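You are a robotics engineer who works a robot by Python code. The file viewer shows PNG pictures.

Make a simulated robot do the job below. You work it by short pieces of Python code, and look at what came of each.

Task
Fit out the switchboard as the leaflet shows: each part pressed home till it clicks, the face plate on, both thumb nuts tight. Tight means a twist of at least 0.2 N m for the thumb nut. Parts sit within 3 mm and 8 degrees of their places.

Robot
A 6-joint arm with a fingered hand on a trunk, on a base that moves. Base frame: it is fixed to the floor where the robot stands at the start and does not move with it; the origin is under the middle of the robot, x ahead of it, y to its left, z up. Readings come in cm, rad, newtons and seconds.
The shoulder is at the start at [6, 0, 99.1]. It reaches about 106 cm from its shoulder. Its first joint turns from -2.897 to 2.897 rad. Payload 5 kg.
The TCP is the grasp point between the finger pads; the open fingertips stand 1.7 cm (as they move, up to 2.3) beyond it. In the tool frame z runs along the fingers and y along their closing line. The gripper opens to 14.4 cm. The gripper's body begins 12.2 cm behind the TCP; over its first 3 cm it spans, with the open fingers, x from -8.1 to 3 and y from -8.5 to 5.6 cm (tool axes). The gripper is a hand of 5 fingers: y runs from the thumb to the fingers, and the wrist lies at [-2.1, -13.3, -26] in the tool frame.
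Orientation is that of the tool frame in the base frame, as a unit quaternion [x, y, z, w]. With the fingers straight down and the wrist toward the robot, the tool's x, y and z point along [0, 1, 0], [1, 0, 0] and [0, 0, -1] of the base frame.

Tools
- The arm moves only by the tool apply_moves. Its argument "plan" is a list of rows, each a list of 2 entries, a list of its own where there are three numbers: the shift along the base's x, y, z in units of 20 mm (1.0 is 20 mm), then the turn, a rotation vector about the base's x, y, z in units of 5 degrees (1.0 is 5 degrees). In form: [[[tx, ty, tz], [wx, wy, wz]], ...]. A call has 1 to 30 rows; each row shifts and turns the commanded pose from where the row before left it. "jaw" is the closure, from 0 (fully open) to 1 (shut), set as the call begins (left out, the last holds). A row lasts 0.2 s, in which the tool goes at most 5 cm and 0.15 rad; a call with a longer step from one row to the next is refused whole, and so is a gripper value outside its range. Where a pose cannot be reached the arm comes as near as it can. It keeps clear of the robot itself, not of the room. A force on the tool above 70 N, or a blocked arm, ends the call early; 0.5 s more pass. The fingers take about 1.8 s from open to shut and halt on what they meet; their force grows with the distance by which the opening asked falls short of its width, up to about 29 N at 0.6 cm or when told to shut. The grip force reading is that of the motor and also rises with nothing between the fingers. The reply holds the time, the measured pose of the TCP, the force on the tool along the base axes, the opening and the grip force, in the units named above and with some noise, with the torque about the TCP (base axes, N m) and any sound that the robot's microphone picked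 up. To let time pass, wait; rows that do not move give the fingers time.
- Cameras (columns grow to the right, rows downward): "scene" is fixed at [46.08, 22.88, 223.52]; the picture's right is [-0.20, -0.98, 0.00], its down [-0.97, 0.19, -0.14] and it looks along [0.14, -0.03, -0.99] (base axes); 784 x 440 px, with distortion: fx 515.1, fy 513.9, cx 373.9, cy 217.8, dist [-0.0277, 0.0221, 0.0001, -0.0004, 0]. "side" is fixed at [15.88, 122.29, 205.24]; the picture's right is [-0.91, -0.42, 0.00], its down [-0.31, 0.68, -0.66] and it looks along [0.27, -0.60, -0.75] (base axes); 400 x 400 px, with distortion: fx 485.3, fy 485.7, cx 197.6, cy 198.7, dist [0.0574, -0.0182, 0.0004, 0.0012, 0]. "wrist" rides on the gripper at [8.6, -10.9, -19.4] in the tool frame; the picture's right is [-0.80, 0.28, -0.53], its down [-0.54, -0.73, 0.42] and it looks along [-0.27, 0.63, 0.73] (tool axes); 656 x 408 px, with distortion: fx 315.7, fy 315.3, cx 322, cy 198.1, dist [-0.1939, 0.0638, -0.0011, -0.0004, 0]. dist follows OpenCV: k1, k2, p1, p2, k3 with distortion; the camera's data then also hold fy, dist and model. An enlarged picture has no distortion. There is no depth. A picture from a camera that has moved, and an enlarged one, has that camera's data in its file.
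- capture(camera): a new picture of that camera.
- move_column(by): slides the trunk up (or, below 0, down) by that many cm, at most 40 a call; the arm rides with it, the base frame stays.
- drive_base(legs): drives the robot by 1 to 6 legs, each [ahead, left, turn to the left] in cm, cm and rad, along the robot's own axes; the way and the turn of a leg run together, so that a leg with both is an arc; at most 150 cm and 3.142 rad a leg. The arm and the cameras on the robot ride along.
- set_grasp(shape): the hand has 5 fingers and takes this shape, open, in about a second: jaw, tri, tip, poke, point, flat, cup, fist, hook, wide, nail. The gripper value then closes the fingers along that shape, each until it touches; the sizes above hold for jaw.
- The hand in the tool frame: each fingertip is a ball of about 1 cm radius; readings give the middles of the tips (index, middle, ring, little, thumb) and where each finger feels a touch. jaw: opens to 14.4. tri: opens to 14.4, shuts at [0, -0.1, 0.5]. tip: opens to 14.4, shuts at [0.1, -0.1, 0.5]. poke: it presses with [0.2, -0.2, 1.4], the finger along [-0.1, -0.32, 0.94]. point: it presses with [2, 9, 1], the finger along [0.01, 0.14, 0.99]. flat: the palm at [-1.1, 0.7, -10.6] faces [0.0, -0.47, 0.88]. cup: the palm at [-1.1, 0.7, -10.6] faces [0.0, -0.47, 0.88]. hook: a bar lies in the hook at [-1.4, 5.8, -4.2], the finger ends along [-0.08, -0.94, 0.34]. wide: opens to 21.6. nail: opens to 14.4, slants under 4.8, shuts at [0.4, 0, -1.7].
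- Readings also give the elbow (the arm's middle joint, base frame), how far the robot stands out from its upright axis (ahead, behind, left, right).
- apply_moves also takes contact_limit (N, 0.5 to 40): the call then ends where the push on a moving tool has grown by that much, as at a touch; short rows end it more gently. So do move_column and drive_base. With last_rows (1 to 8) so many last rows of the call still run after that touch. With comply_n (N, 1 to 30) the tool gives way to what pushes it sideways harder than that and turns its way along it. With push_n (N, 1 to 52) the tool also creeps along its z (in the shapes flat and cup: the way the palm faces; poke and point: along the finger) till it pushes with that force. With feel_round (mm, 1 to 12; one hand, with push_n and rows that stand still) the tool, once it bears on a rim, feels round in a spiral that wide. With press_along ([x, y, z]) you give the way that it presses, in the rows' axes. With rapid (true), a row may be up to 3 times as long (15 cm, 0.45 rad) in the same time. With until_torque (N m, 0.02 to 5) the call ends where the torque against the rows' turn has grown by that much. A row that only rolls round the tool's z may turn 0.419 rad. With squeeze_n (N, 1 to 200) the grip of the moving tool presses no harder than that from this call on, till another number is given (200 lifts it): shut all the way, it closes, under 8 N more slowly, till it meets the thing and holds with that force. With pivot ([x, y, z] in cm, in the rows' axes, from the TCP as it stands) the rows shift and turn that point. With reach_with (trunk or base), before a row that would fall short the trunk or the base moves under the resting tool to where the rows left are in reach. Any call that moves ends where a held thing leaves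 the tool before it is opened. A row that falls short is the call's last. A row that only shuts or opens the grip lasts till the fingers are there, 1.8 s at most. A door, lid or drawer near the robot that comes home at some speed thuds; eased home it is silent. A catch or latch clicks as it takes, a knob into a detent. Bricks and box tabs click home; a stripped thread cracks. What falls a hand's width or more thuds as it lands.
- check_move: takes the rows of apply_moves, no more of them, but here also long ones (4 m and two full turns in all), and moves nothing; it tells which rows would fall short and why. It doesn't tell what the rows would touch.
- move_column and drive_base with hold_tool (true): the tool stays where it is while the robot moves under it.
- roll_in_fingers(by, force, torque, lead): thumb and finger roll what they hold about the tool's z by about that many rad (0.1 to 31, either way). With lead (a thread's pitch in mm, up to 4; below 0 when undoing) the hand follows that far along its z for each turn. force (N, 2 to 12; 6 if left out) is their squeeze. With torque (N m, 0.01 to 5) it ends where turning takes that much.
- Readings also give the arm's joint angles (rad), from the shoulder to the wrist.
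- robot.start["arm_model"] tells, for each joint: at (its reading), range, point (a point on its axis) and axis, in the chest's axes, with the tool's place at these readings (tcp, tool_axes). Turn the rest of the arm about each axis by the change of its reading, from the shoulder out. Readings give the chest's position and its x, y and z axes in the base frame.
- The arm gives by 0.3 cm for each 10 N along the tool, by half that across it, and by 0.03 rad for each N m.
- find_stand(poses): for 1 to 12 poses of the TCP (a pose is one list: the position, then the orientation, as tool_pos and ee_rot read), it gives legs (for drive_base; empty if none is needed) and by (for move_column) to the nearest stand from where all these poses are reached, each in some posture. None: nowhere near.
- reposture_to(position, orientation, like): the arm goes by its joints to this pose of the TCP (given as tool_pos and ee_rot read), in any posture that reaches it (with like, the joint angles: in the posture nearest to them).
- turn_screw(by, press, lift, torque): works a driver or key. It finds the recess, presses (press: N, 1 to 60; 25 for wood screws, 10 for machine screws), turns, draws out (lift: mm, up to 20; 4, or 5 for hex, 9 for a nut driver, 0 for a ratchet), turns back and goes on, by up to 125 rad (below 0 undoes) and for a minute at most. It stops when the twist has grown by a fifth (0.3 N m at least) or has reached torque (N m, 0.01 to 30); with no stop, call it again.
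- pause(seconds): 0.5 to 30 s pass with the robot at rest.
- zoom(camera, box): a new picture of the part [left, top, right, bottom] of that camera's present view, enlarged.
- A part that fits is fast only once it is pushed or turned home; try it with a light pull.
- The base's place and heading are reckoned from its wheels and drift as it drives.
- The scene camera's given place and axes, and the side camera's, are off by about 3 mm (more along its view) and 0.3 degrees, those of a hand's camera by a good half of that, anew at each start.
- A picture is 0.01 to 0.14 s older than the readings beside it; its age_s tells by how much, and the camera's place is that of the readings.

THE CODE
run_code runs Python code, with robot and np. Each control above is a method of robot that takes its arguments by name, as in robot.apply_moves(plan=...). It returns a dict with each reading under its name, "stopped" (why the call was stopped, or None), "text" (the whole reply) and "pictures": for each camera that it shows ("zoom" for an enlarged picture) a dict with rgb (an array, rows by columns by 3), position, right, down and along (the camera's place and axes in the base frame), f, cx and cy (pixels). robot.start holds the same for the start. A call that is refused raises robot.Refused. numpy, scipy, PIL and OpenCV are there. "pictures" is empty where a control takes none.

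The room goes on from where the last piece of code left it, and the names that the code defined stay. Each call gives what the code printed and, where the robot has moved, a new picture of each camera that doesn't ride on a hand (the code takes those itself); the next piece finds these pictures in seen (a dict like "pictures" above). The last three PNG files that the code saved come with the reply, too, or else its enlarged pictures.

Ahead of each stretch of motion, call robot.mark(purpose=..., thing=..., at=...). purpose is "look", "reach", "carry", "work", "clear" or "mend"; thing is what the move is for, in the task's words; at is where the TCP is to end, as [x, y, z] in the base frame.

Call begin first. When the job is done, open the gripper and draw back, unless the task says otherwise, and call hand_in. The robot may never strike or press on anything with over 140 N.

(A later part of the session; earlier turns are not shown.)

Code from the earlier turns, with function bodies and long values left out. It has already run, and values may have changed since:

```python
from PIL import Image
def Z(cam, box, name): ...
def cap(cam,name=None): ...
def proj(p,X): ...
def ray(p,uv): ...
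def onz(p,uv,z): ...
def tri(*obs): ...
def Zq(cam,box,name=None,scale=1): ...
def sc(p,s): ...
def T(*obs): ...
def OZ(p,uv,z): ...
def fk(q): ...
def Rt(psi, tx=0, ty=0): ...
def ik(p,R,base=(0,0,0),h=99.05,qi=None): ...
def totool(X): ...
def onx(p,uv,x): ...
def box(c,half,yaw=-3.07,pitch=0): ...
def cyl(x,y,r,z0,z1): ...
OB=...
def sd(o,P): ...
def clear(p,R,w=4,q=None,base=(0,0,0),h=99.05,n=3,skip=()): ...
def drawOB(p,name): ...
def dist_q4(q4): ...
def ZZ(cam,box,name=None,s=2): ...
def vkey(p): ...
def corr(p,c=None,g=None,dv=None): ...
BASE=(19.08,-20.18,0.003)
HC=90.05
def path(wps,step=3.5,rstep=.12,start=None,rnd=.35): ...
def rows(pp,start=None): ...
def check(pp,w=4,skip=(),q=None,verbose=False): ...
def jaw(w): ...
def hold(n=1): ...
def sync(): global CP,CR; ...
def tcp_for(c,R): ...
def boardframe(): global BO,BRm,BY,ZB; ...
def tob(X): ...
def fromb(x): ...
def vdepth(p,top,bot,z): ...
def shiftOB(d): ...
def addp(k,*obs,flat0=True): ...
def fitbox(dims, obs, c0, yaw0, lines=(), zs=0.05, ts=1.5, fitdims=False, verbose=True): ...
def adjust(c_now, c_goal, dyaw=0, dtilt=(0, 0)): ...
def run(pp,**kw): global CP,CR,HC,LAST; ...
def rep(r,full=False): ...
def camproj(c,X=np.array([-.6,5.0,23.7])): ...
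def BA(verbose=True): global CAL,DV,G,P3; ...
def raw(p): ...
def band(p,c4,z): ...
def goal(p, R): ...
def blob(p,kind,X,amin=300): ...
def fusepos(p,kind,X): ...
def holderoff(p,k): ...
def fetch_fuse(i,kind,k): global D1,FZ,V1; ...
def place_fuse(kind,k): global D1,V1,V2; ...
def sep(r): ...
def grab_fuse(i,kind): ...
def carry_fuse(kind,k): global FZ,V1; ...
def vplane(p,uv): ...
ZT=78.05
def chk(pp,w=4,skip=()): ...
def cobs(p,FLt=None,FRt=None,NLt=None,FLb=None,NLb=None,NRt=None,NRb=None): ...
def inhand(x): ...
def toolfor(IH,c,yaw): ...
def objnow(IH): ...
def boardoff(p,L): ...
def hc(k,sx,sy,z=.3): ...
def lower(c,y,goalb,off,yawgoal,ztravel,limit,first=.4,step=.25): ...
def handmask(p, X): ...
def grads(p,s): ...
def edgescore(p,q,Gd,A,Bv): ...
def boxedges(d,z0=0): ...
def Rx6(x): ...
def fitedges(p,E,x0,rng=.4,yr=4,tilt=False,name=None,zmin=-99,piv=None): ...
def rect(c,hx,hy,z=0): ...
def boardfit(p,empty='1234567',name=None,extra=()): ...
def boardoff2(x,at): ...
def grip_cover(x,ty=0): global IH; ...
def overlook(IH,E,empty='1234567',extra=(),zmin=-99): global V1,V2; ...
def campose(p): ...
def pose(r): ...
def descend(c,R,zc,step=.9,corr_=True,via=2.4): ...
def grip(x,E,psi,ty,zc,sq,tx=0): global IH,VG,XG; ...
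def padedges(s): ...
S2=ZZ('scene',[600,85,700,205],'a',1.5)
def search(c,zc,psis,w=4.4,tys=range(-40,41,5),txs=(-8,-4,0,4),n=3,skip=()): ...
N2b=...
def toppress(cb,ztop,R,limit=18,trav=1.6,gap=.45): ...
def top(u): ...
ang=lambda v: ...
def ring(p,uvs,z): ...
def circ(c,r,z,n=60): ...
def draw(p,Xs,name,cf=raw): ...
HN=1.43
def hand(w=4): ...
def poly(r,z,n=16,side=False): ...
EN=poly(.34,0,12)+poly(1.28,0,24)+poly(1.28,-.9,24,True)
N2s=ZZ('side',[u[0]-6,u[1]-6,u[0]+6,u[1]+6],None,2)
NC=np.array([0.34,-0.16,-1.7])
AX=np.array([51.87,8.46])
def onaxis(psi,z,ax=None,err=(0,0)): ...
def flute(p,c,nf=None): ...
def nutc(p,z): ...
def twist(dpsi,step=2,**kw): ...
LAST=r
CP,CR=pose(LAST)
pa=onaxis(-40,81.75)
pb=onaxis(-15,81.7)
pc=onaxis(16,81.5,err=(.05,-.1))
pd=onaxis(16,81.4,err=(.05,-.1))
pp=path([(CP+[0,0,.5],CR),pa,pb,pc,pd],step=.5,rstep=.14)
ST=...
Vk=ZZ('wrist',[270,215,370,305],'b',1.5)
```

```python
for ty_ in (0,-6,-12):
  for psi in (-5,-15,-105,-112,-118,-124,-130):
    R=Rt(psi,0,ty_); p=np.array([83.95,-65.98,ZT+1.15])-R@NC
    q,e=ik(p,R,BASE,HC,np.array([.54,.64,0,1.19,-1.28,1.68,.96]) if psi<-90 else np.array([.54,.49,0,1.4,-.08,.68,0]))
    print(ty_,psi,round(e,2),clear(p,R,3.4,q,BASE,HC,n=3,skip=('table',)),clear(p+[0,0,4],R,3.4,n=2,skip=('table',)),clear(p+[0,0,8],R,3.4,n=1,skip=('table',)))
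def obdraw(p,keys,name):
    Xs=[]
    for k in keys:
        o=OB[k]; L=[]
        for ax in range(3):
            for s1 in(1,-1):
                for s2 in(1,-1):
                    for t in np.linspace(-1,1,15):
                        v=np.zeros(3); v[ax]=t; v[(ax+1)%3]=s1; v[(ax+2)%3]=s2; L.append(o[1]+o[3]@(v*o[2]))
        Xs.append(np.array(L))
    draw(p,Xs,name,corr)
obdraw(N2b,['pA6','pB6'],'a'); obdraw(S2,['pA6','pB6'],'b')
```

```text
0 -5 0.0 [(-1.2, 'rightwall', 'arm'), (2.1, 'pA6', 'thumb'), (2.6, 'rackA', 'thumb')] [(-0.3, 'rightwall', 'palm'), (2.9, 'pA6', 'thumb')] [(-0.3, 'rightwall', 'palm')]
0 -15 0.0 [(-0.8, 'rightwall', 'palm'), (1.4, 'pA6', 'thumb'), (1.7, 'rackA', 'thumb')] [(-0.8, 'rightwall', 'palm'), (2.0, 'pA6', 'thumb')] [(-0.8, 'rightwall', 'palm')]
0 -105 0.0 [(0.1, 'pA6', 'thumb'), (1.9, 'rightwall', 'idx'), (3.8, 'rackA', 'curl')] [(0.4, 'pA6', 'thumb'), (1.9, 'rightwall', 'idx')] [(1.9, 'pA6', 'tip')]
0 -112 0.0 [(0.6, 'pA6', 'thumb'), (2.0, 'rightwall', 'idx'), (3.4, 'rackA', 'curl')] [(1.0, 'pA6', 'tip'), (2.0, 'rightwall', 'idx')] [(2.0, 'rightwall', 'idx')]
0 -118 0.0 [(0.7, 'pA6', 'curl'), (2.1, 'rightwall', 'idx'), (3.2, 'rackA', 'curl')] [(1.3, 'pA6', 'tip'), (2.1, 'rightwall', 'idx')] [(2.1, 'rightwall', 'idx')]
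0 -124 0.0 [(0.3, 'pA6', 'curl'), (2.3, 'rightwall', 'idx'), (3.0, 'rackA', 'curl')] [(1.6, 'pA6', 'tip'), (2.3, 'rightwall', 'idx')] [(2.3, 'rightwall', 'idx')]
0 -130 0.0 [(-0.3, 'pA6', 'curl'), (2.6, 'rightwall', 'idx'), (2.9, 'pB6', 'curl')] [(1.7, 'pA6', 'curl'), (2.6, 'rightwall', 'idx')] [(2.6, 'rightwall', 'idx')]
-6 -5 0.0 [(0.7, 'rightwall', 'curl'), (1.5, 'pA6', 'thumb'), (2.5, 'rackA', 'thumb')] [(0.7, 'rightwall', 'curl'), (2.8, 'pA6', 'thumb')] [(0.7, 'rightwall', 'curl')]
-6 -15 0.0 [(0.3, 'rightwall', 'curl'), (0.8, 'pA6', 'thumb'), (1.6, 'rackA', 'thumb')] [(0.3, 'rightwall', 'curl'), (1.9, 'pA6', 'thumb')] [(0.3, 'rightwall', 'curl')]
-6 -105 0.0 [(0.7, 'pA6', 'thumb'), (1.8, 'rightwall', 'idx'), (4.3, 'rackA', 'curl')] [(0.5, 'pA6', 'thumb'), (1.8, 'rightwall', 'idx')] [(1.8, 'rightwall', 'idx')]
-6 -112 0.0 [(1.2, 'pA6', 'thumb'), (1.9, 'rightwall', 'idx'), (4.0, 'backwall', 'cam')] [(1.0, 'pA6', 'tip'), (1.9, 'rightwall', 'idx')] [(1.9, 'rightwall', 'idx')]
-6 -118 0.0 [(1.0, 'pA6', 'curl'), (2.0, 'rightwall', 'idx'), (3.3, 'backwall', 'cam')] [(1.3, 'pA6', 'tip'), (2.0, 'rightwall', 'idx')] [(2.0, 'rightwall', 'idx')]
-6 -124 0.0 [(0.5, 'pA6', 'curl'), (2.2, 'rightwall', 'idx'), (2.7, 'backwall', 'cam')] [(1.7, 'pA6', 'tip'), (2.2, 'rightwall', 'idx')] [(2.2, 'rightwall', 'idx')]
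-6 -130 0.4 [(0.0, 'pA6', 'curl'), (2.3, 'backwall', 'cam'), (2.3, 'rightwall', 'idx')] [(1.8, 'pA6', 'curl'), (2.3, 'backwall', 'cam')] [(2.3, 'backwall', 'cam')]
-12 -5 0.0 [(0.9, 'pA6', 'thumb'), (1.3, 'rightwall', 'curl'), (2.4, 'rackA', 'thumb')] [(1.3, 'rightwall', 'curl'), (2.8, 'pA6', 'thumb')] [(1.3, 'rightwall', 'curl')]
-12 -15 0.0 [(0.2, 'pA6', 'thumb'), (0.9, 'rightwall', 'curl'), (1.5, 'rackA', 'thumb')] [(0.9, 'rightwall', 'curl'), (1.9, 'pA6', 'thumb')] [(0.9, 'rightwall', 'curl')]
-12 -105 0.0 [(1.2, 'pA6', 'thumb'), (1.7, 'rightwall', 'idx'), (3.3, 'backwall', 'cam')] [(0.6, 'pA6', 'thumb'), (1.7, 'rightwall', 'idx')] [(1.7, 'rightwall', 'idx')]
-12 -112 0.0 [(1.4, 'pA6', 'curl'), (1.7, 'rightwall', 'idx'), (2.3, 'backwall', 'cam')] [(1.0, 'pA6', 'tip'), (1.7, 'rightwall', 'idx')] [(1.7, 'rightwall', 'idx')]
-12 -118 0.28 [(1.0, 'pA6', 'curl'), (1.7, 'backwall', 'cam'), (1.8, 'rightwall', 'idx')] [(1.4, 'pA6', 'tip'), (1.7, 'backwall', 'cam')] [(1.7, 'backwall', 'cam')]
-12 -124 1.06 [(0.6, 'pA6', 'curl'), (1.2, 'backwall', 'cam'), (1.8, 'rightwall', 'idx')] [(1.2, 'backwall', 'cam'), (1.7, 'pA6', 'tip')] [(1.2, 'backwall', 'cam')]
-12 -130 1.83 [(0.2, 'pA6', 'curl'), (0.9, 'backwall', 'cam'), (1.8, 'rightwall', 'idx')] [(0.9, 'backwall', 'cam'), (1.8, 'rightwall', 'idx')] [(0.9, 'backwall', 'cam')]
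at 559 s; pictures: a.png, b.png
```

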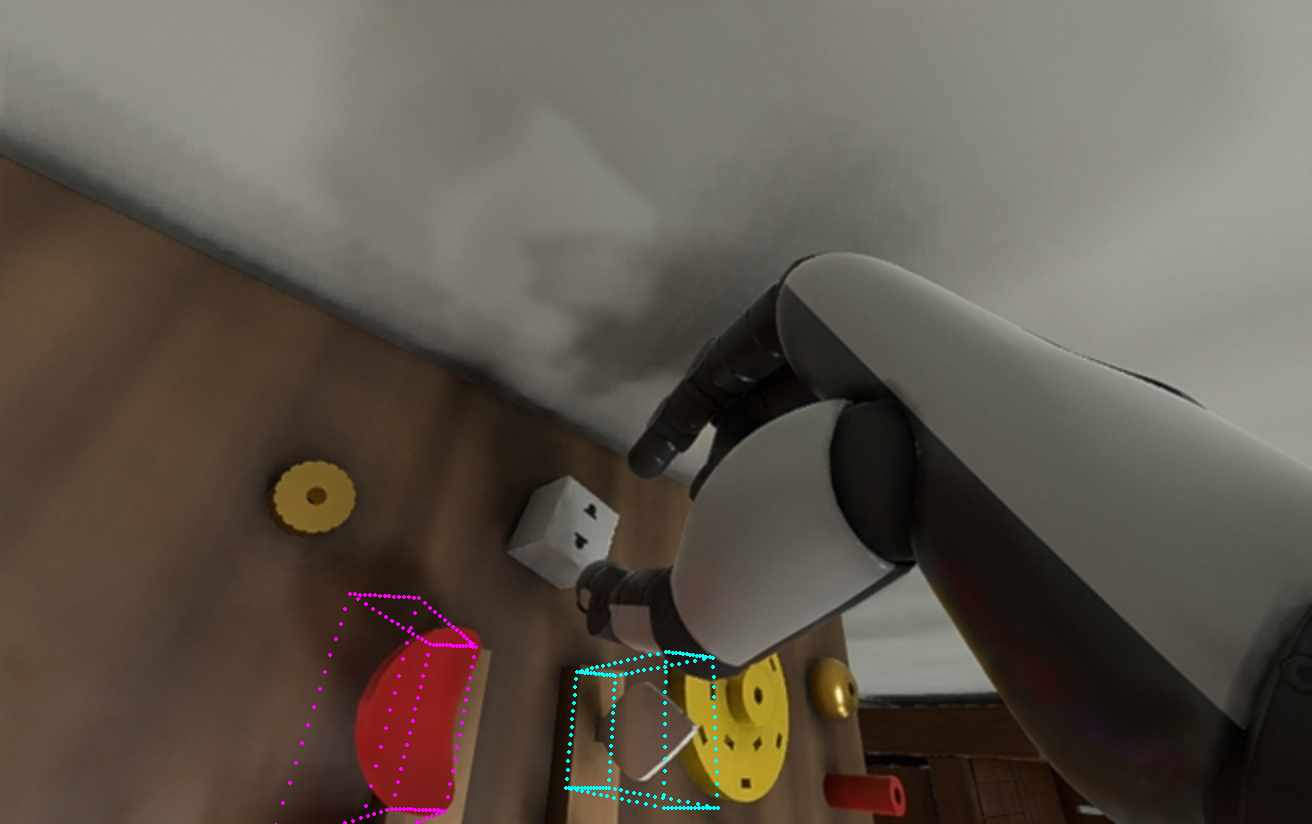

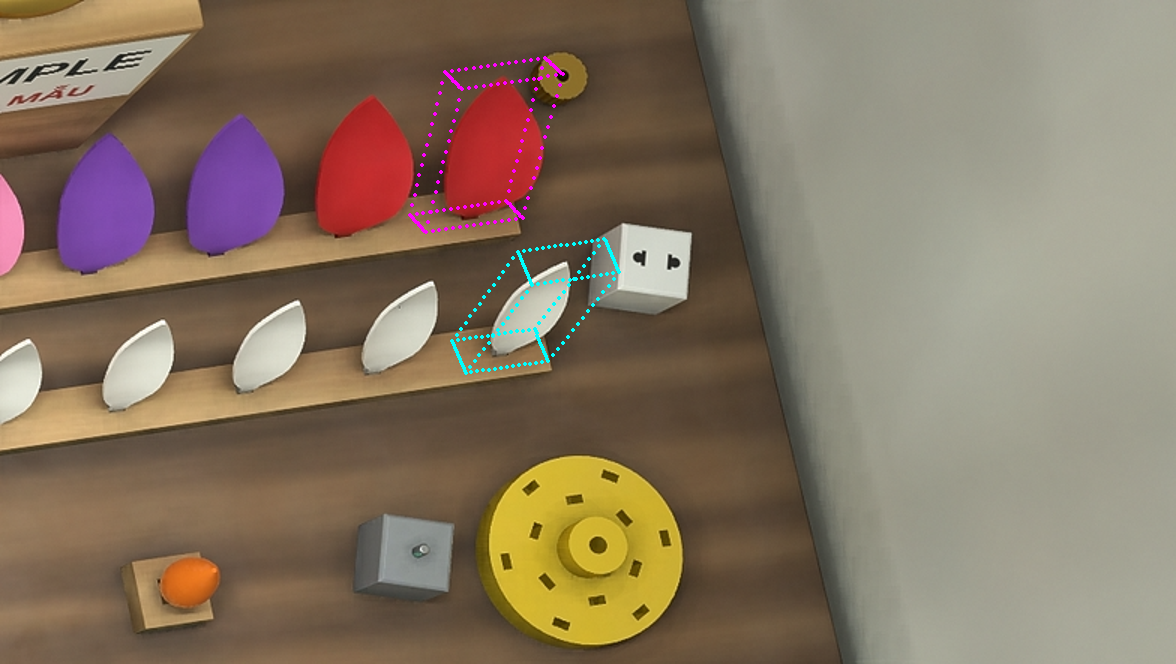

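```python
OB['nutR']=('c',np.r_[AX,82.4],1.32,.75)
p0=CP.copy(); Rn=Rt(-108); pn=np.array([83.95,-65.98,ZT+1.15])-Rn@NC
wps=[((60,-6,87.5),Rt(-45)),((66,-32,90),Rt(-80)),((70,-56,90),Rt(-100)),((78,-64.5,88.5),Rt(-108)),(pn+[0,0,8],Rn),(pn+[0,0,3.3],Rn)]
pp=path([(p0+[0,0,3],CR)],step=1.5); pp2=path(wps,step=3.6,start=pp[-1]); print(len(pp2))
check(pp+pp2,3.5,verbose=True); print(robot.check_move(plan=rows(pp[-1:]+pp2[-29:]))['text'][:200])
print(clear(pn,Rn,3.5,n=5),[ (n,round(float(d),1)) for n,d in zip(hand(3.5)[0],sd(OB['pA6'],pn+hand(3.5)[1][:,:3]@Rn.T)-hand(3.5)[1][:,3]) if d<2])
```

```text
27
[51.94  7.89 82.9 ] [-1.15 -0.23  2.31 -1.1   1.34  1.48] 0.0 [(0.9, 'nutR', 'tip'), (1.8, 'studR', 'tip')]
[51.94  7.89 84.4 ] [-1.15 -0.24  2.28 -1.1   1.38  1.43] 0.0 [(2.2, 'nutR', 'tip'), (3.0, 'studR', 'tip')]
[52.8   6.42 84.73] [-1.11 -0.26  2.29 -1.1   1.39  1.42] 0.0 [(2.3, 'nutR', 'tip'), (2.9, 'studR', 'tip')]
[54.51  3.46 85.39] [-1.03 -0.28  2.29 -1.11  1.42  1.41] 0.0 [(3.4, 'nutR', 'tip'), (4.3, 'studR', 'tip')]
[56.23  0.51 86.05] [-0.94 -0.3   2.29 -1.11  1.44  1.39] 0.0 [(5.0, 'nutR', 'thumb'), (5.9, 'studR', 'thumb')]
[57.94 -2.45 86.71] [-0.85 -0.31  2.28 -1.11  1.46  1.37] 0.0 [(7.3, 'green', 'tip'), (7.3, 'nutR', 'thumb')]
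[59.66 -5.41 87.37] [-0.76 -0.31  2.26 -1.11  1.48  1.35] 0.0 [(8.0, 'green', 'tip'), (9.0, 'board', 'tip')]
[60.62 -8.7  87.76] [-0.67 -0.32  2.26 -1.12  1.48  1.33] 0.0 [(8.4, 'green', 'tip'), (9.0, 'board', 'tip')]
[ 61.4  -12.07  88.08] [-0.58 -0.33  2.27 -1.11  1.48  1.32] 0.0 [(8.8, 'green', 'tip'), (9.0, 'board', 'tip')]
[ 62.18 -15.45  88.41] [-0.48 -0.34  2.26 -1.11  1.48  1.3 ] 0.0 [(9.0, 'board', 'tip'), (9.0, 'pB1', 'idx')]
[ 62.96 -18.82  88.73] [-0.38 -0.33  2.25 -1.11  1.47  1.28] 0.0 [(7.9, 'pB1', 'idx'), (9.0, 'board', 'tip')]
[ 63.74 -22.2   89.06] [-0.29 -0.31  2.22 -1.11  1.46  1.27] 0.0 [(7.5, 'pB1', 'idx'), (8.0, 'pB2', 'idx')]
[ 64.52 -25.58  89.38] [-0.19 -0.29  2.19 -1.1   1.45  1.26] 0.0 [(7.1, 'pB2', 'idx'), (7.6, 'pB1', 'idx')]
[ 65.3  -28.95  89.71] [-0.1  -0.25  2.15 -1.1   1.45  1.25] 0.0 [(6.8, 'pB2', 'idx'), (7.3, 'pB3', 'idx')]
[ 66.06 -32.33  90.  ] [-0.01 -0.21  2.11 -1.1   1.44  1.24] 0.0 [(6.5, 'pB3', 'idx'), (6.6, 'pB2', 'tip')]
[ 66.63 -35.77  90.  ] [ 0.07 -0.17  2.07 -1.09  1.41  1.23] 0.0 [(6.0, 'pB3', 'tip'), (6.6, 'pB4', 'idx')]
[ 67.2 -39.2  90. ] [ 0.15 -0.12  2.03 -1.08  1.39  1.21] 0.0 [(5.6, 'pB4', 'tip'), (5.7, 'pB3', 'tip')]
[ 67.77 -42.63  90.  ] [ 0.23 -0.07  1.98 -1.08  1.37  1.2 ] 0.0 [(5.1, 'pB4', 'tip'), (5.4, 'pB3', 'tip')]
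[ 68.34 -46.06  90.  ] [ 0.3  -0.02  1.92 -1.07  1.36  1.19] 0.0 [(4.4, 'lamp', 'cam'), (4.7, 'pB5', 'tip')]
[ 68.92 -49.5   90.  ] [ 0.36  0.05  1.85 -1.07  1.36  1.17] 0.0 [(4.1, 'lamp', 'cam'), (4.3, 'pB4', 'tip')]
[ 69.49 -52.93  90.  ] [ 0.42  0.11  1.77 -1.07  1.36  1.16] 0.0 [(3.9, 'pB5', 'tip'), (4.0, 'pB6', 'tip')]
[ 70.25 -56.26  89.95] [ 0.46  0.19  1.68 -1.07  1.38  1.14] 0.0 [(3.5, 'pB5', 'tip'), (3.6, 'pB6', 'tip')]
[ 72.61 -58.78  89.51] [ 0.48  0.29  1.55 -1.08  1.42  1.13] 0.0 [(3.0, 'pB6', 'tip'), (3.6, 'pB5', 'tip')]
[ 74.98 -61.29  89.07] [ 0.5   0.41  1.41 -1.09  1.47  1.11] 0.0 [(3.8, 'pB6', 'tip'), (4.7, 'pB5', 'thumb')]
[ 77.34 -63.8   88.62] [ 0.51  0.52  1.24 -1.11  1.53  1.08] 0.0 [(3.7, 'rightwall', 'idx'), (4.9, 'pA6', 'thumb')]
[ 80.15 -65.09  87.34] [ 0.51  0.64  1.1  -1.12  1.58  1.05] 0.0 [(2.4, 'pA6', 'tip'), (2.6, 'rightwall', 'idx')]
[ 83.13 -65.91  85.74] [ 0.5   0.76  0.94 -1.14  1.62  1.02] 0.0 [(1.8, 'pA6', 'tip'), (2.0, 'rightwall', 'idx')]
[ 83.58 -66.03  82.54] [ 0.5   0.78  0.98 -1.12  1.56  1.08] 0.0 [(0.4, 'pA6', 'tip'), (1.9, 'rightwall', 'idx')]
[ 83.58 -66.03  80.8 ] [ 0.5   0.79  1.01 -1.11  1.52  1.12] 0.0 [(0.6, 'pA6', 'thumb'), (1.9, 'rightwall', 'idx')]
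rows 29 ikerr 0.00 maxdq 0.17 min|q6| 1.34 qend [ 0.5   0.79  1.01 -1.11  1.52  1.12] [(0.4, 'pA6', 'tip', (84, -66, 83)), (0.9, 'nutR', 'tip', (52, 8, 83)), (1.8, 'studR', 'tip', (52, 8, 83)), (1.9, 'plate', 'tip', (52, 8, 83))]
every row is in reach
fingertips at the last pose, as now bent (base frame): [[83.5, -67.8, 82.4], [82.5, -65.4, 89.2], [80.5, -64.4, 90.1], [78.9, -63.8, 90.8], [84.7, -64.1, 82.6]]
[(0.4, 'pA6', 'thumb'), (0.7, 'table', 'thumb'), (1.9, 'rightwall', 'idx'), (3.6, 'rackA', 'curl'), (4.6, 'pA5', 'thumb')] [('curl', 1.4), ('curl', 1.8), ('curl', 1.7), ('thumb', 1.3), ('thumb', 0.7), ('thumb', 0.4), ('thumb', 0.4)]
at 559 s; pictures: scene, side
```

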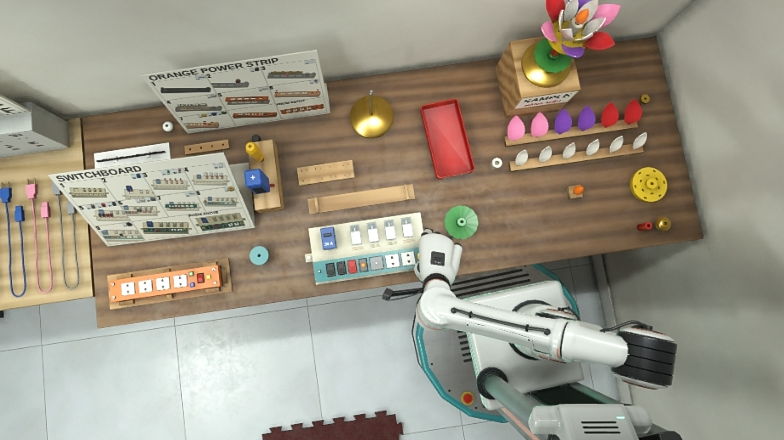

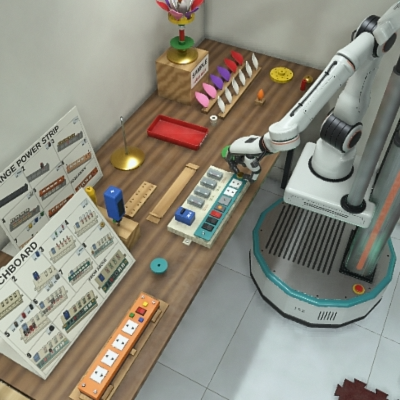

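```python
tipA=T((S2,(503,78)),(N2s,(320,270))); print(tipA)
Rn=Rt(-112); pn=np.array([83.95,-65.98,ZT+1.15])-Rn@NC
N_,S_=hand(3.5)
for dz in (0,1.5,3.3,5,6.5): 
    P_=pn+[0,0,dz]+S_[:,:3]@Rn.T; print(dz,np.min(np.linalg.norm(P_-tipA,axis=1)-S_[:,3]).round(2))
robot.mark(purpose='clear',thing='thumb nut',at=list(p0+[0,0,3]))
r=run(hold(1)+path([(p0+[0,0,3],CR)],step=1.5),jaw=jaw(3.7))
wps=[((60,-6,87.5),Rt(-45)),((66,-32,90),Rt(-80)),((70,-56,90),Rt(-102)),((78.5,-64.5,88.5),Rt(-112)),(pn+[0.4,0,8],Rn),(pn+[0.4,-.1,7],Rn)]
pp=path(wps,step=3.6); pp+=path([(pn+[.3,-.1,3.3],Rn)],step=1.3,start=pp[-1])
if chk(pp,3.5):
    robot.mark(purpose='reach',thing='thumb nut',at=list(pn))
    r=run(pp,jaw=jaw(3.5))
    V=ZZ('wrist',[285,225,365,305],'a',1.5); F=ZZ('wrist',[200,150,500,408],'b',1.5)
    Sd=ZZ('side',[205,25,255,75],'c',2)
```

```text
[ 82.85 -59.12  85.34]
0 2.01
1.5 2.29
3.3 2.4
5 2.3
6.5 2.46
t 561.6 pos [51.83  7.91 84.39] err [-0.11  0.02 -0.01] [ 0.17  0.2  -0.02] F [-0.3, -0.2, 0.6] M [-0.01, -0.01, -0.02] w 3.9 g 0.0 tips [ 0.35  3.01 -1.63] [ 0.23 -2.93 -1.72]
rows 29 ikerr 0.00 maxdq 0.18 min|q6| 1.38 qend [ 0.49  0.84  0.92 -1.14  1.62  1.12] [(1.1, 'pA6', 'tip', (84, -66, 83)), (1.9, 'rightwall', 'idx', (84, -66, 84)), (2.3, 'nutR', 'tip', (53, 6, 85)), (2.9, 'studR', 'tip', (53, 6, 85))]
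every row is in reach
t 568.5 pos [ 83.85 -66.18  80.87] err [-0.03 -0.07  0.07] [0.14 0.06 0.11] F [-0.5, -0.3, 0.4] M [0.01, 0.0, -0.01] w 3.71 g 0.0 tips [ 0.29  2.7  -1.57] [ 0.26 -2.94 -1.79]
at 569 s; pictures: scene, side, a.png, b.png, c.png
```

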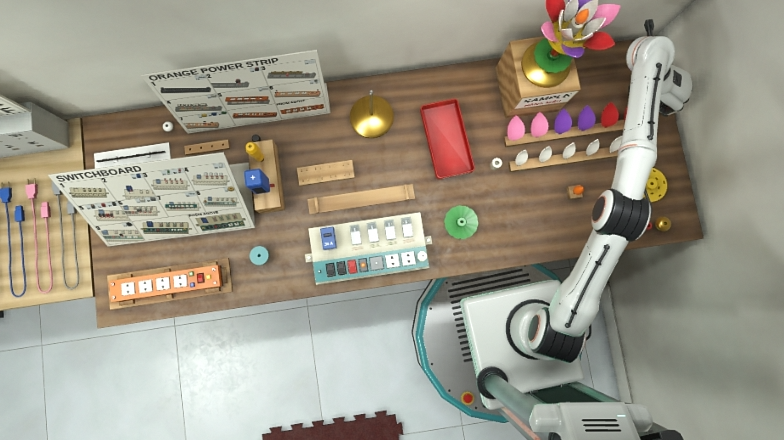

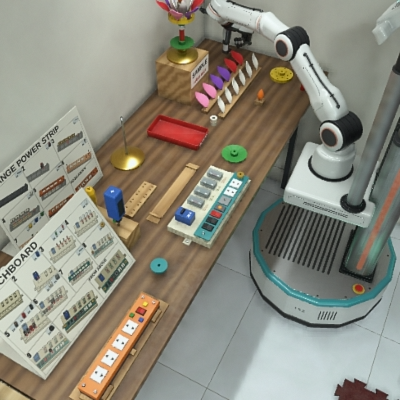

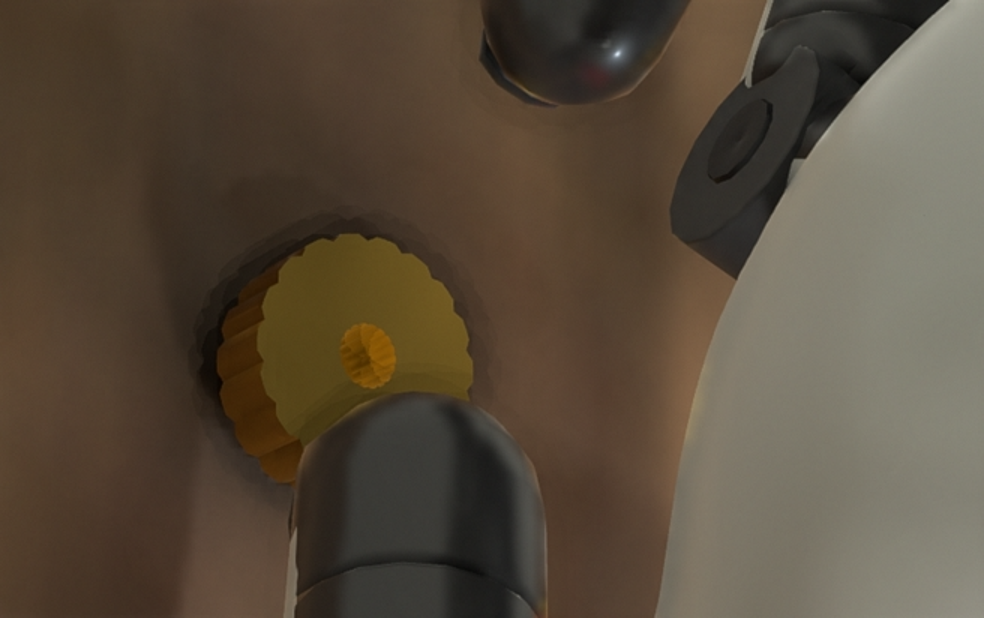

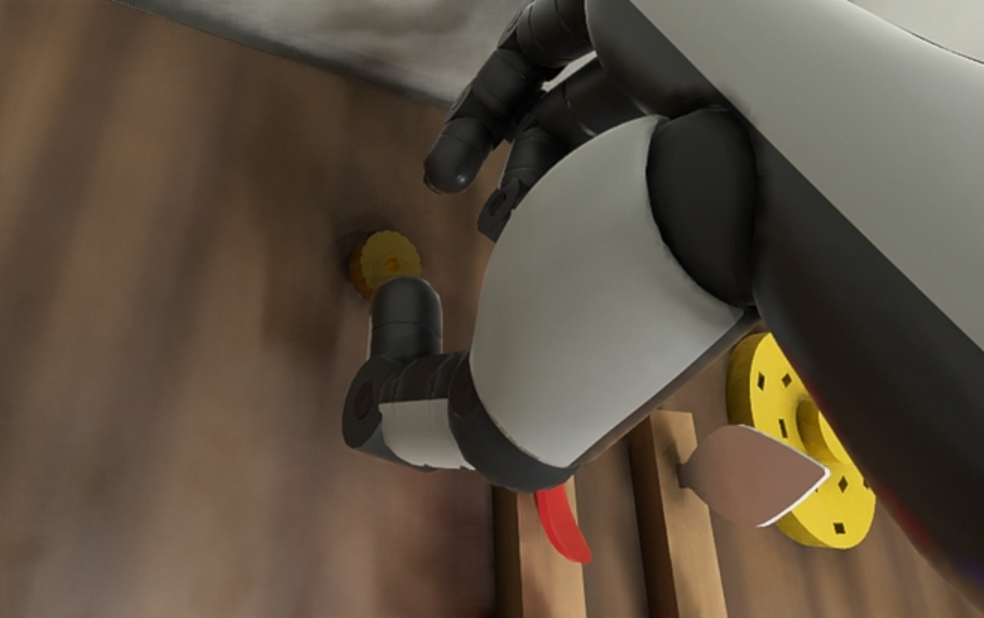

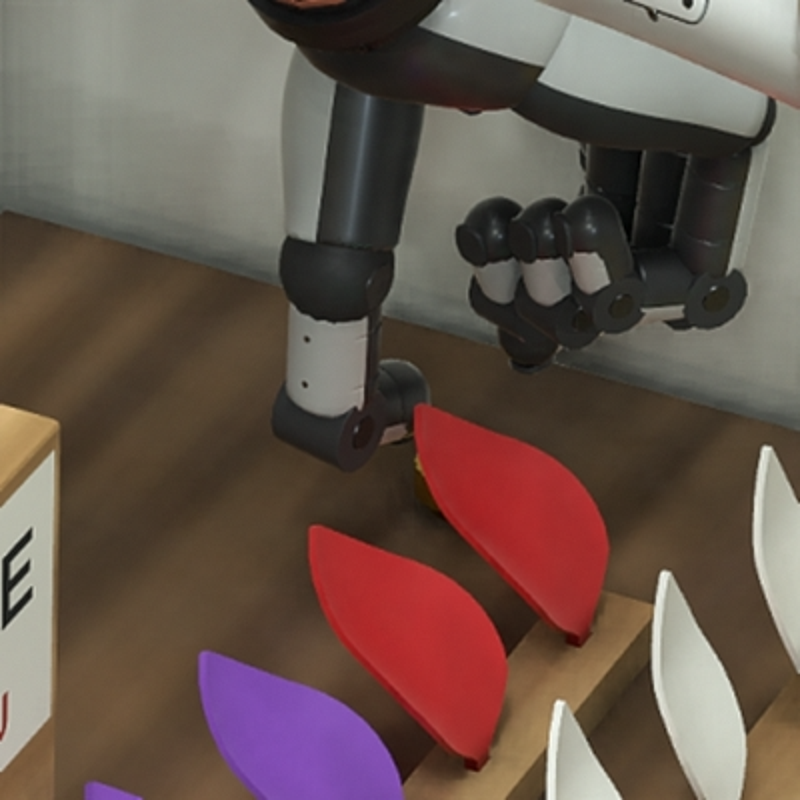

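```python
print(T((Sd,(608,555)),(S2,(543,150))))
c=onz(raw(V),(367.5,356),ZT+HN); print(c); tp,tR=pose(LAST)
pg=np.r_[c[:2],ZT+1.17]-Rn@NC+(CP-tp)*[.85,.85,.5]
r=run(path([(pg+[0,0,1.8],Rn),(pg,Rn)],step=.6),contact_limit=3)
if not r['stopped']: r=run(hold(4),jaw=1,squeeze_n=5)
V=ZZ('wrist',[290,215,370,295],None,1.5); XG=fitedges(V,EN,[*c,0,0,0],rng=.21,yr=0,name='e0'); XG[3]=0; IH=inhand(XG); print(IH[0])
```

```text
[ 79.68 -64.46  78.34]
[ 83.89 -65.92  79.48]
t 570.5 pos [ 83.55 -65.94  77.5 ] err [ 0.01 -0.07  0.02] [0.06 0.1  0.02] F [0.1, 0.2, 0.4] M [-0.04, 0.01, -0.01] w 3.71 g 0.1 tips [ 0.29  2.7  -1.57] [ 0.26 -2.94 -1.79]
   > touch: [[0.74, 2.25, -0.55], -, -, -, -]
t 572.5 pos [ 83.53 -65.99  77.48] err [-0.01 -0.11 -0.  ] [0.09 0.12 0.03] F [0.1, 0.6, -0.1] M [-0.02, 0.01, -0.01] w 2.12 g 3.1 tips [ 0.41  1.99 -1.65] [ 0.31 -2.4  -1.81]
   > mean force: [-0.05, 0.0, 0.27]
   > touch: [[0.57, 1.23, -1.55], -, -, -, [0.38, -1.41, -1.79]]
  edges [ 84.02 -66.    79.48   5.61   0.     0.  ] moved [ 0.13 -0.08  0.    5.61  0.    0.  ] n 93 score 0.243
[ 0.46 -0.18 -2.  ]
at 573 s; pictures: scene, side, e0.png
```

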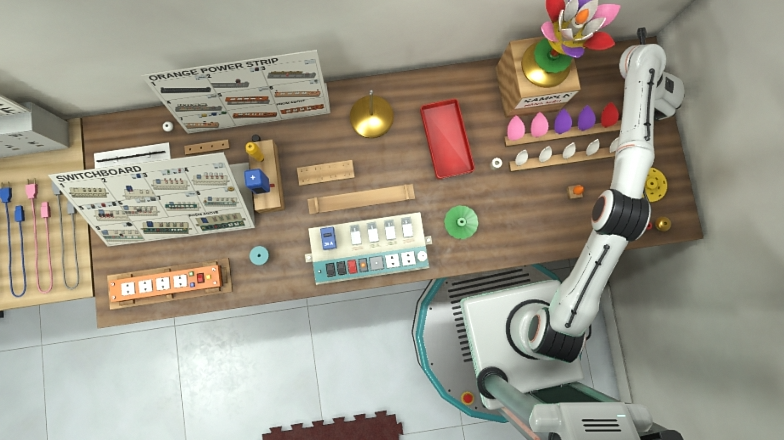

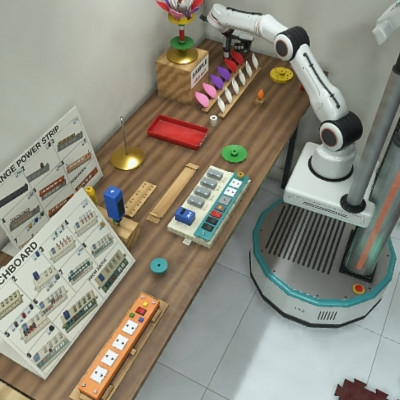

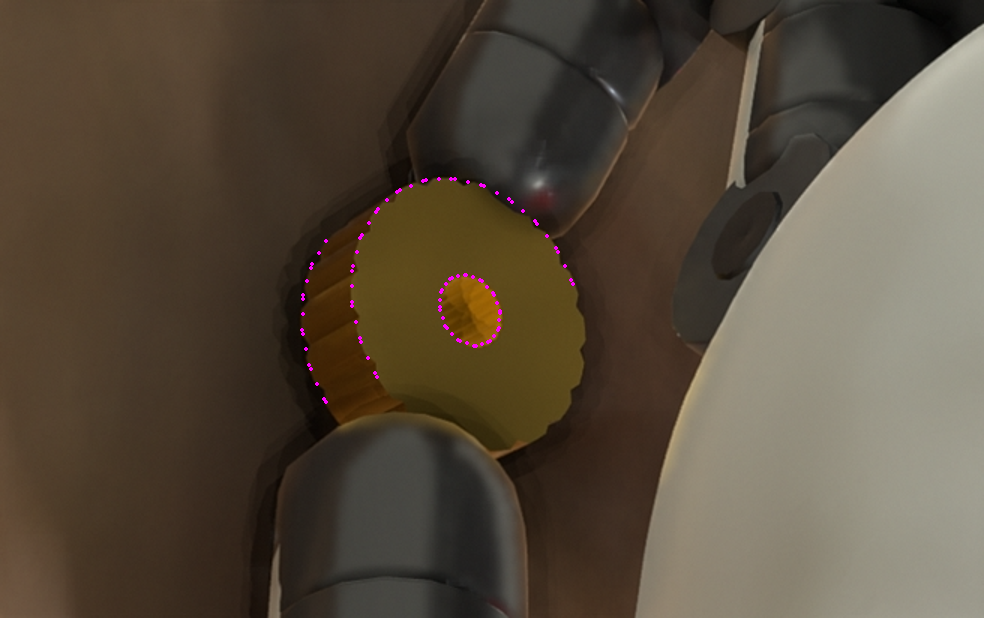

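```python
p1=CP.copy(); Rs=Rt(5); SL=np.array(P3['studL']); pt=SL+[0,0,.4+HN]-Rs@IH[0]+[.15,-.2,0]
wps=[(p1+[.3,0,4],CR),(p1+[.3,0,8.5],CR),((78,-64,89.5),Rt(-110)),((70,-55,90.3),Rt(-100)),((66,-30,90),Rt(-70)),((60,2,88),Rt(-25)),(pt+[1,-4,3.4],Rt(2)),(pt+[0,0,1.6],Rs)]
pp=path([(p1+[0.1,0,1.6],CR)],step=.8); pp+=path(wps,step=4,rstep=.13,start=pp[-1])
if chk(pp,2.6):
    robot.mark(purpose='carry',thing='thumb nut',at=list(pt-[0,0,1]))
    r=run(pp[:9]); r=run(pp[9:]); print(sep(r))
    V=ZZ('wrist',[270,215,370,305],None,1.5); c,y=objnow(IH); x=fitedges(V,EN,[*c,0,0,0],rng=.07,yr=0,tilt=True,piv=[0,0,-.3])
    draw(V,[circ(x,1.28,x[2]),circ(x,1.28,x[2]-.9),circ(SL,.19,SL[2],20),circ(SL,.3,ZB+1.3,20)],'a')
    Sd=ZZ('side',[180,205,225,250],'b',2.5)
```

```text
rows 34 ikerr 0.00 maxdq 0.21 min|q6| 1.22 qend [-1.28  0.34  1.61 -1.04  1.22  1.18] [(0.7, 'pA6', 'thumb', (84, -66, 78)), (1.2, 'table', 'thumb', (84, -66, 78)), (2.3, 'rightwall', 'idx', (84, -66, 78)), (2.5, 'studL', 'tip', (54, 36, 84))]
long:every row is in reach
t 574.9 pos [ 72.63 -58.13  89.99] err [-0.18  0.02 -0.03] [-0.07 -0.08 -0.08] F [-0.7, 0.2, -0.1] M [-0.01, -0.01, 0.01] w 2.0 g 2.5 tips [ 0.39  1.94 -1.54] [ 0.2  -2.39 -1.73]
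   > touch: [[0.48, 1.11, -1.58], -, -, -, [0.45, -1.53, -1.66]]
t 581.1 pos [53.81 36.24 84.15] err [0.05 0.24 0.01] [ 0.09  0.24 -0.08] F [0.5, 0.4, -0.8] M [-0.01, -0.05, 0.01] w 1.95 g 3.0 tips [ 0.39  1.94 -1.54] [ 0.2  -2.39 -1.73]
   > touch: [[0.54, 1.19, -1.6], -, -, -, [0.52, -1.53, -1.75]]
4.33
  edges [53.53 36.83 86.15 -3.35 -1.42  2.04] moved [-0.08  0.15 -0.   -3.35 -1.42  2.04] n 97 score 0.231
at 581 s; pictures: scene, side, a.png, b.png
```

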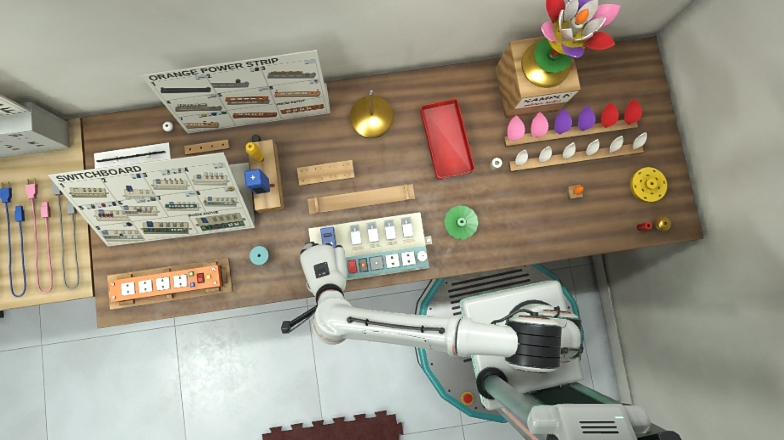

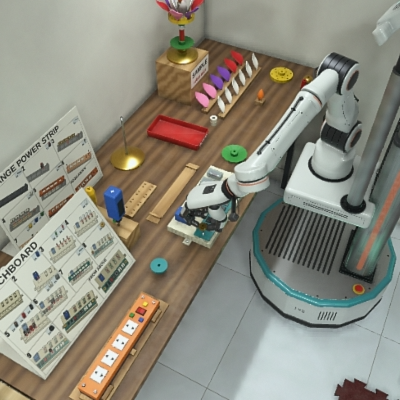

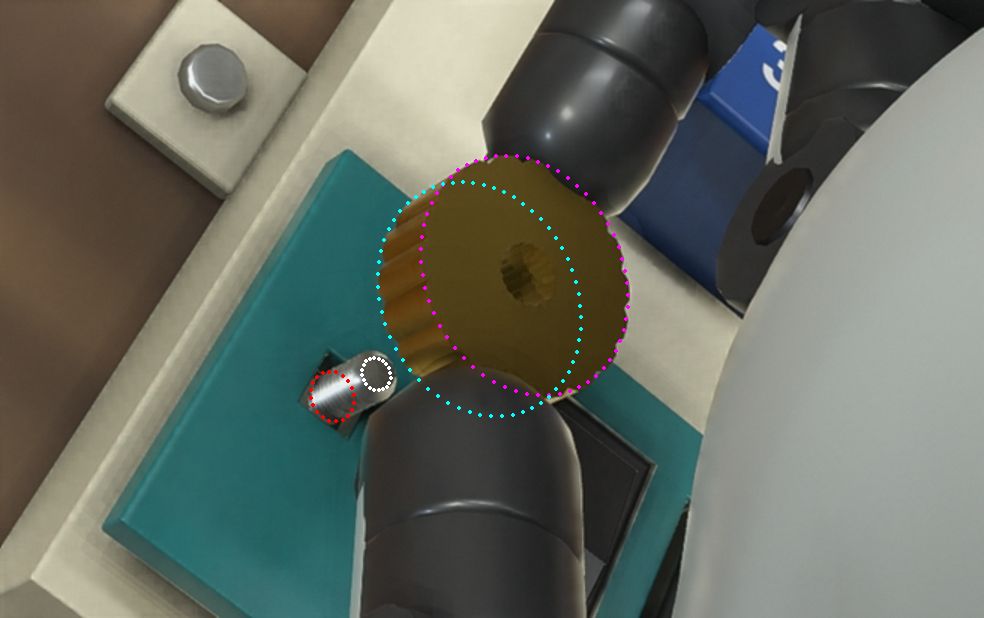

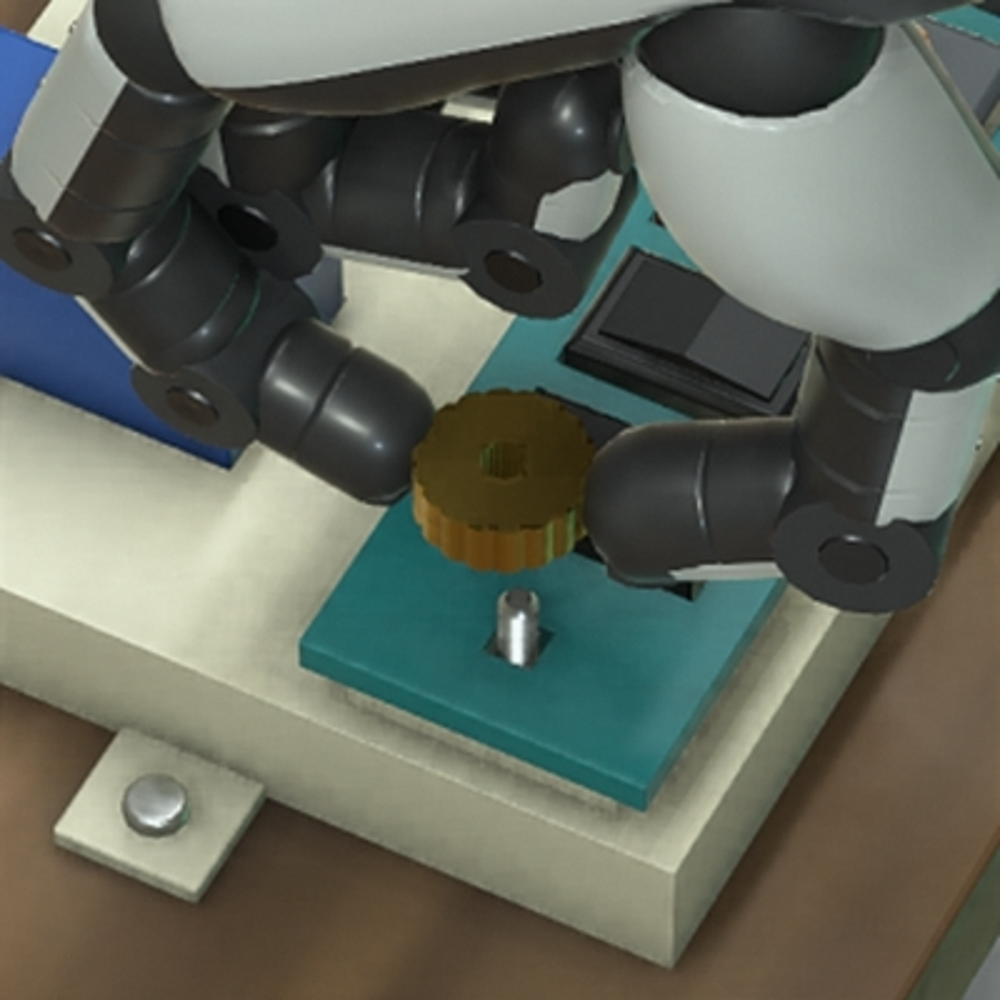

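```python
print(T((V,(528,274)),(Sd,(504,460))),T((V,(376,373)),(Sd,(519,598))))
g=onz(raw(V),(376,373),SL[2]); c=onz(raw(V),(528,274),x[2]); cb=c+Rx6(x)@[0,0,-.8]; print(g,c,cb)
IHn=inhand(np.r_[c,0,0,0]); 
p,R=adjust(cb,np.r_[g[:2],cb[2]],0)
r=run(path([(p-[0,0,.9],R),(p-[0,0,1.6],R)],step=.6)+path([(p-[0,0,3.0],R)],step=.15,start=(p-[0,0,1.6],R)),contact_limit=2.5)
c2,_=objnow(IHn); print(c2,'bottom below stud top',SL[2]-(c2[2]-HN),c2-g)
V2=ZZ('wrist',[270,215,370,305],'a',1.5); Sd2=ZZ('side',[180,205,225,250],'b',2.5)
```

```text
[53.57 36.78 86.04] [53.36 36.68 82.8 ]
[53.41 36.65 82.71] [53.52 36.81 86.15] [53.49 36.79 85.35]
t 584.1 pos [53.81 35.9  81.75] err [0.13 0.04 0.05] [-0.08 -0.26 -0.03] F [-0.7, 0.8, 1.3] M [-0.01, 0.02, -0.02] w 1.96 g 3.0 tips [ 0.44  1.82 -1.55] [ 0.2  -2.39 -1.73]
   > touch: [[0.54, 0.97, -1.54], -, -, -, [0.45, -1.51, -1.61]]
   > stopped in row 12: the force on the tool changed by as much as was asked; the commanded pose now lies on the row's line, as far along as the tool got
[53.5  36.47 83.75] bottom below stud top 0.3887884977537226 [ 0.09 -0.18  1.04]
at 584 s; pictures: scene, side, a.png, b.png
```

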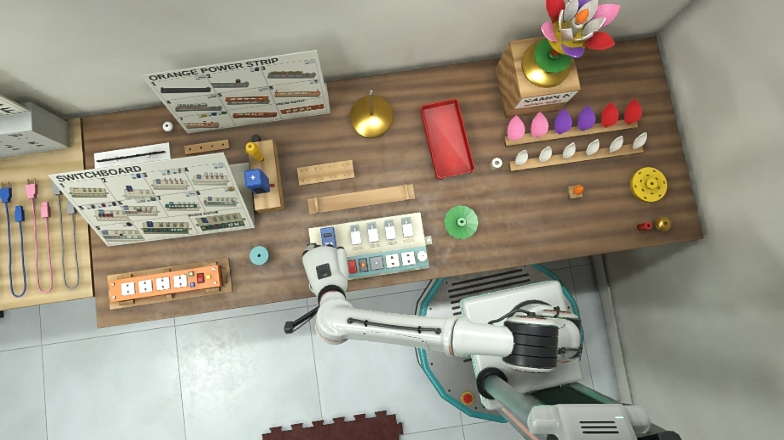

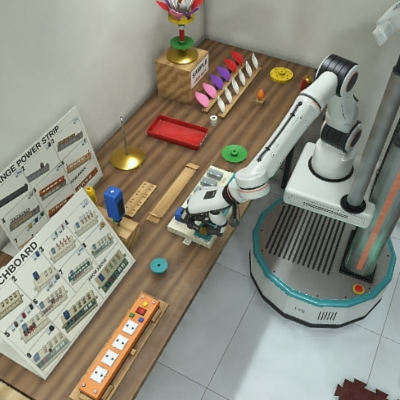

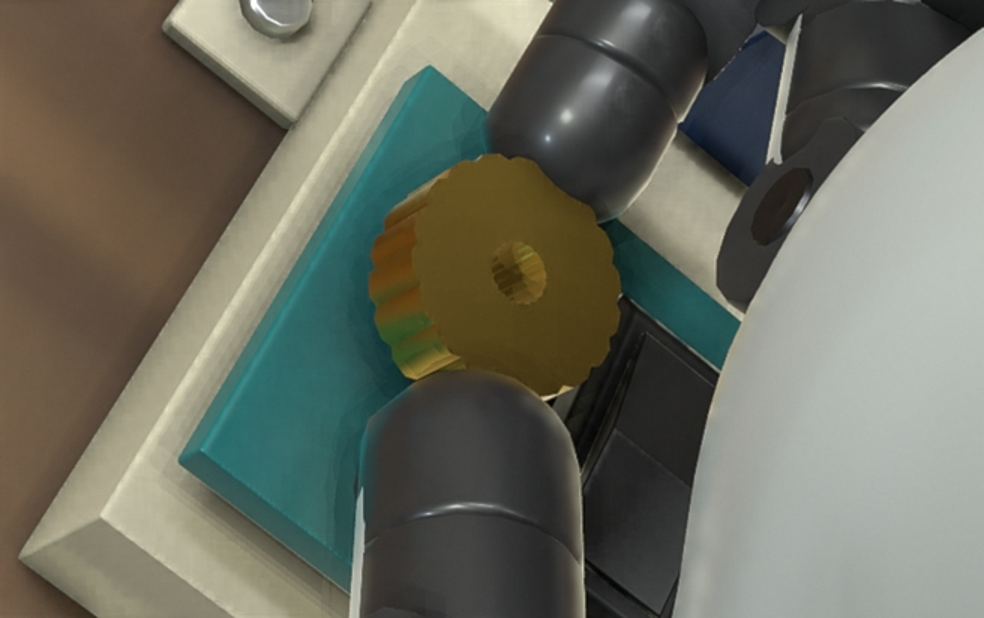

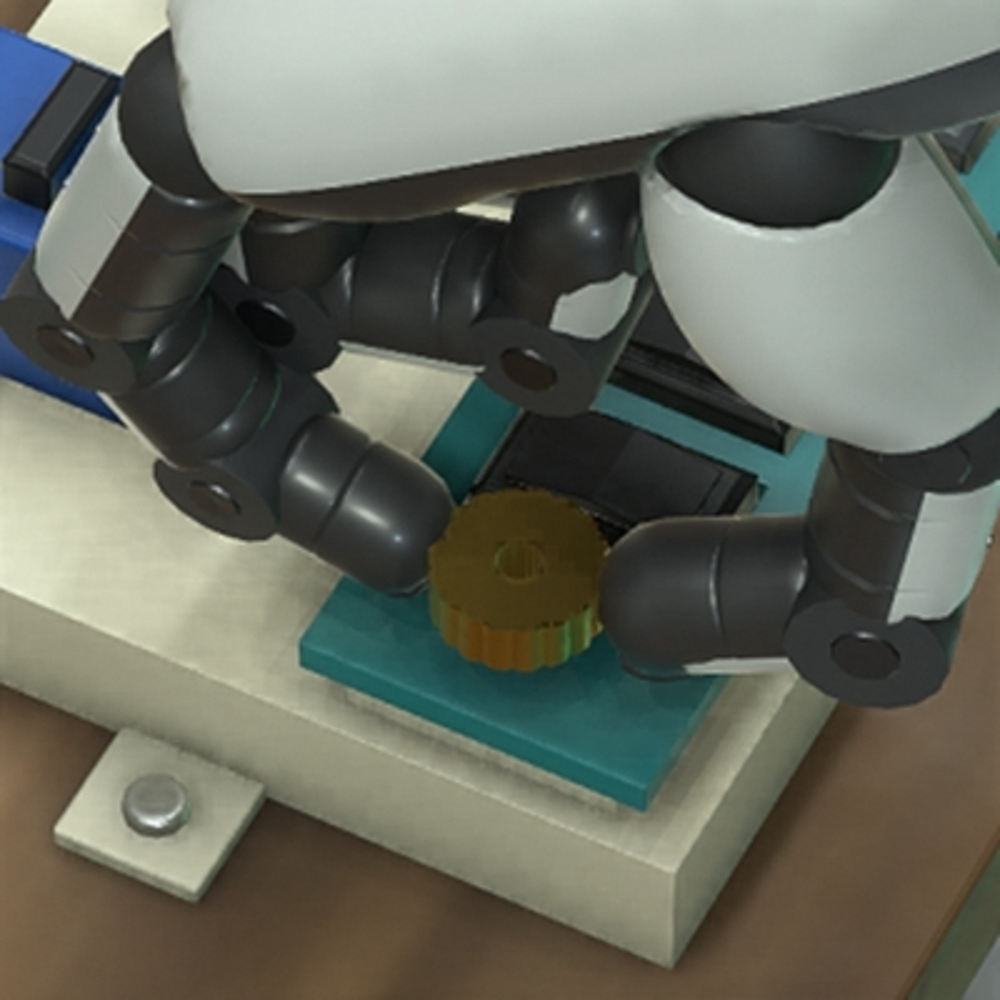

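```python
c=onz(raw(V2),(519,272),83.68); print(c, pose(LAST)[1].T@(c-pose(LAST)[0]))
AX=np.array([53.45,36.62]); tp,tR=pose(LAST); d=(c-(tp+tR@NC)); d[2]=81.6-tp[2]; print(d)
robot.mark(purpose='work',thing='thumb nut',at=list(CP+d))
r=run(path([(CP+d*[.85,.85,1],CR)],step=.2),jaw=jaw(3.2))
r=robot.roll_in_fingers(by=6.8,force=6); LAST=r; print(r['text'][:260],r['text'][-80:])
V3=ZZ('wrist',[270,215,370,305],'a',1.5); Sd3=ZZ('side',[180,205,225,250],'b',2.5)
```

```text
[53.5  36.55 83.68] [ 0.67 -0.25 -1.93]
[-0.12  0.32 -0.15]
t 584.9 pos [53.57 36.24 81.69] err [-0.01  0.11  0.14] [-0.09 -0.24 -0.  ] F [-0.3, 0.6, -0.2] M [0.0, -0.02, 0.01] w 2.4 g 0.0 tips [ 0.32  2.21 -1.61] [ 0.25 -2.66 -1.77]
clock: 612.0
tool_pos: [53.48, 36.07, 81.51]
ee_rot: [0.677, 0.736, 0.001, 0.0]
wrist_force: [0.6, -0.1, 0.8]
mean force: [0.16, -0.07, 0.02]
moment: [0.0, 0.0, 0.01]
width: 2.93
grip_force: 0.0
shape: nail
fingertips: [[0.63, 2.4, -1.46], [-1.13, -0.37, -6.47 -0.0031, 1.0, -0.0019], [0.0002, 0.0019, 1.0]]
fingers rolled: 6.615
strokes: 12
at 612 s; pictures: scene, side, a.png, b.png
```

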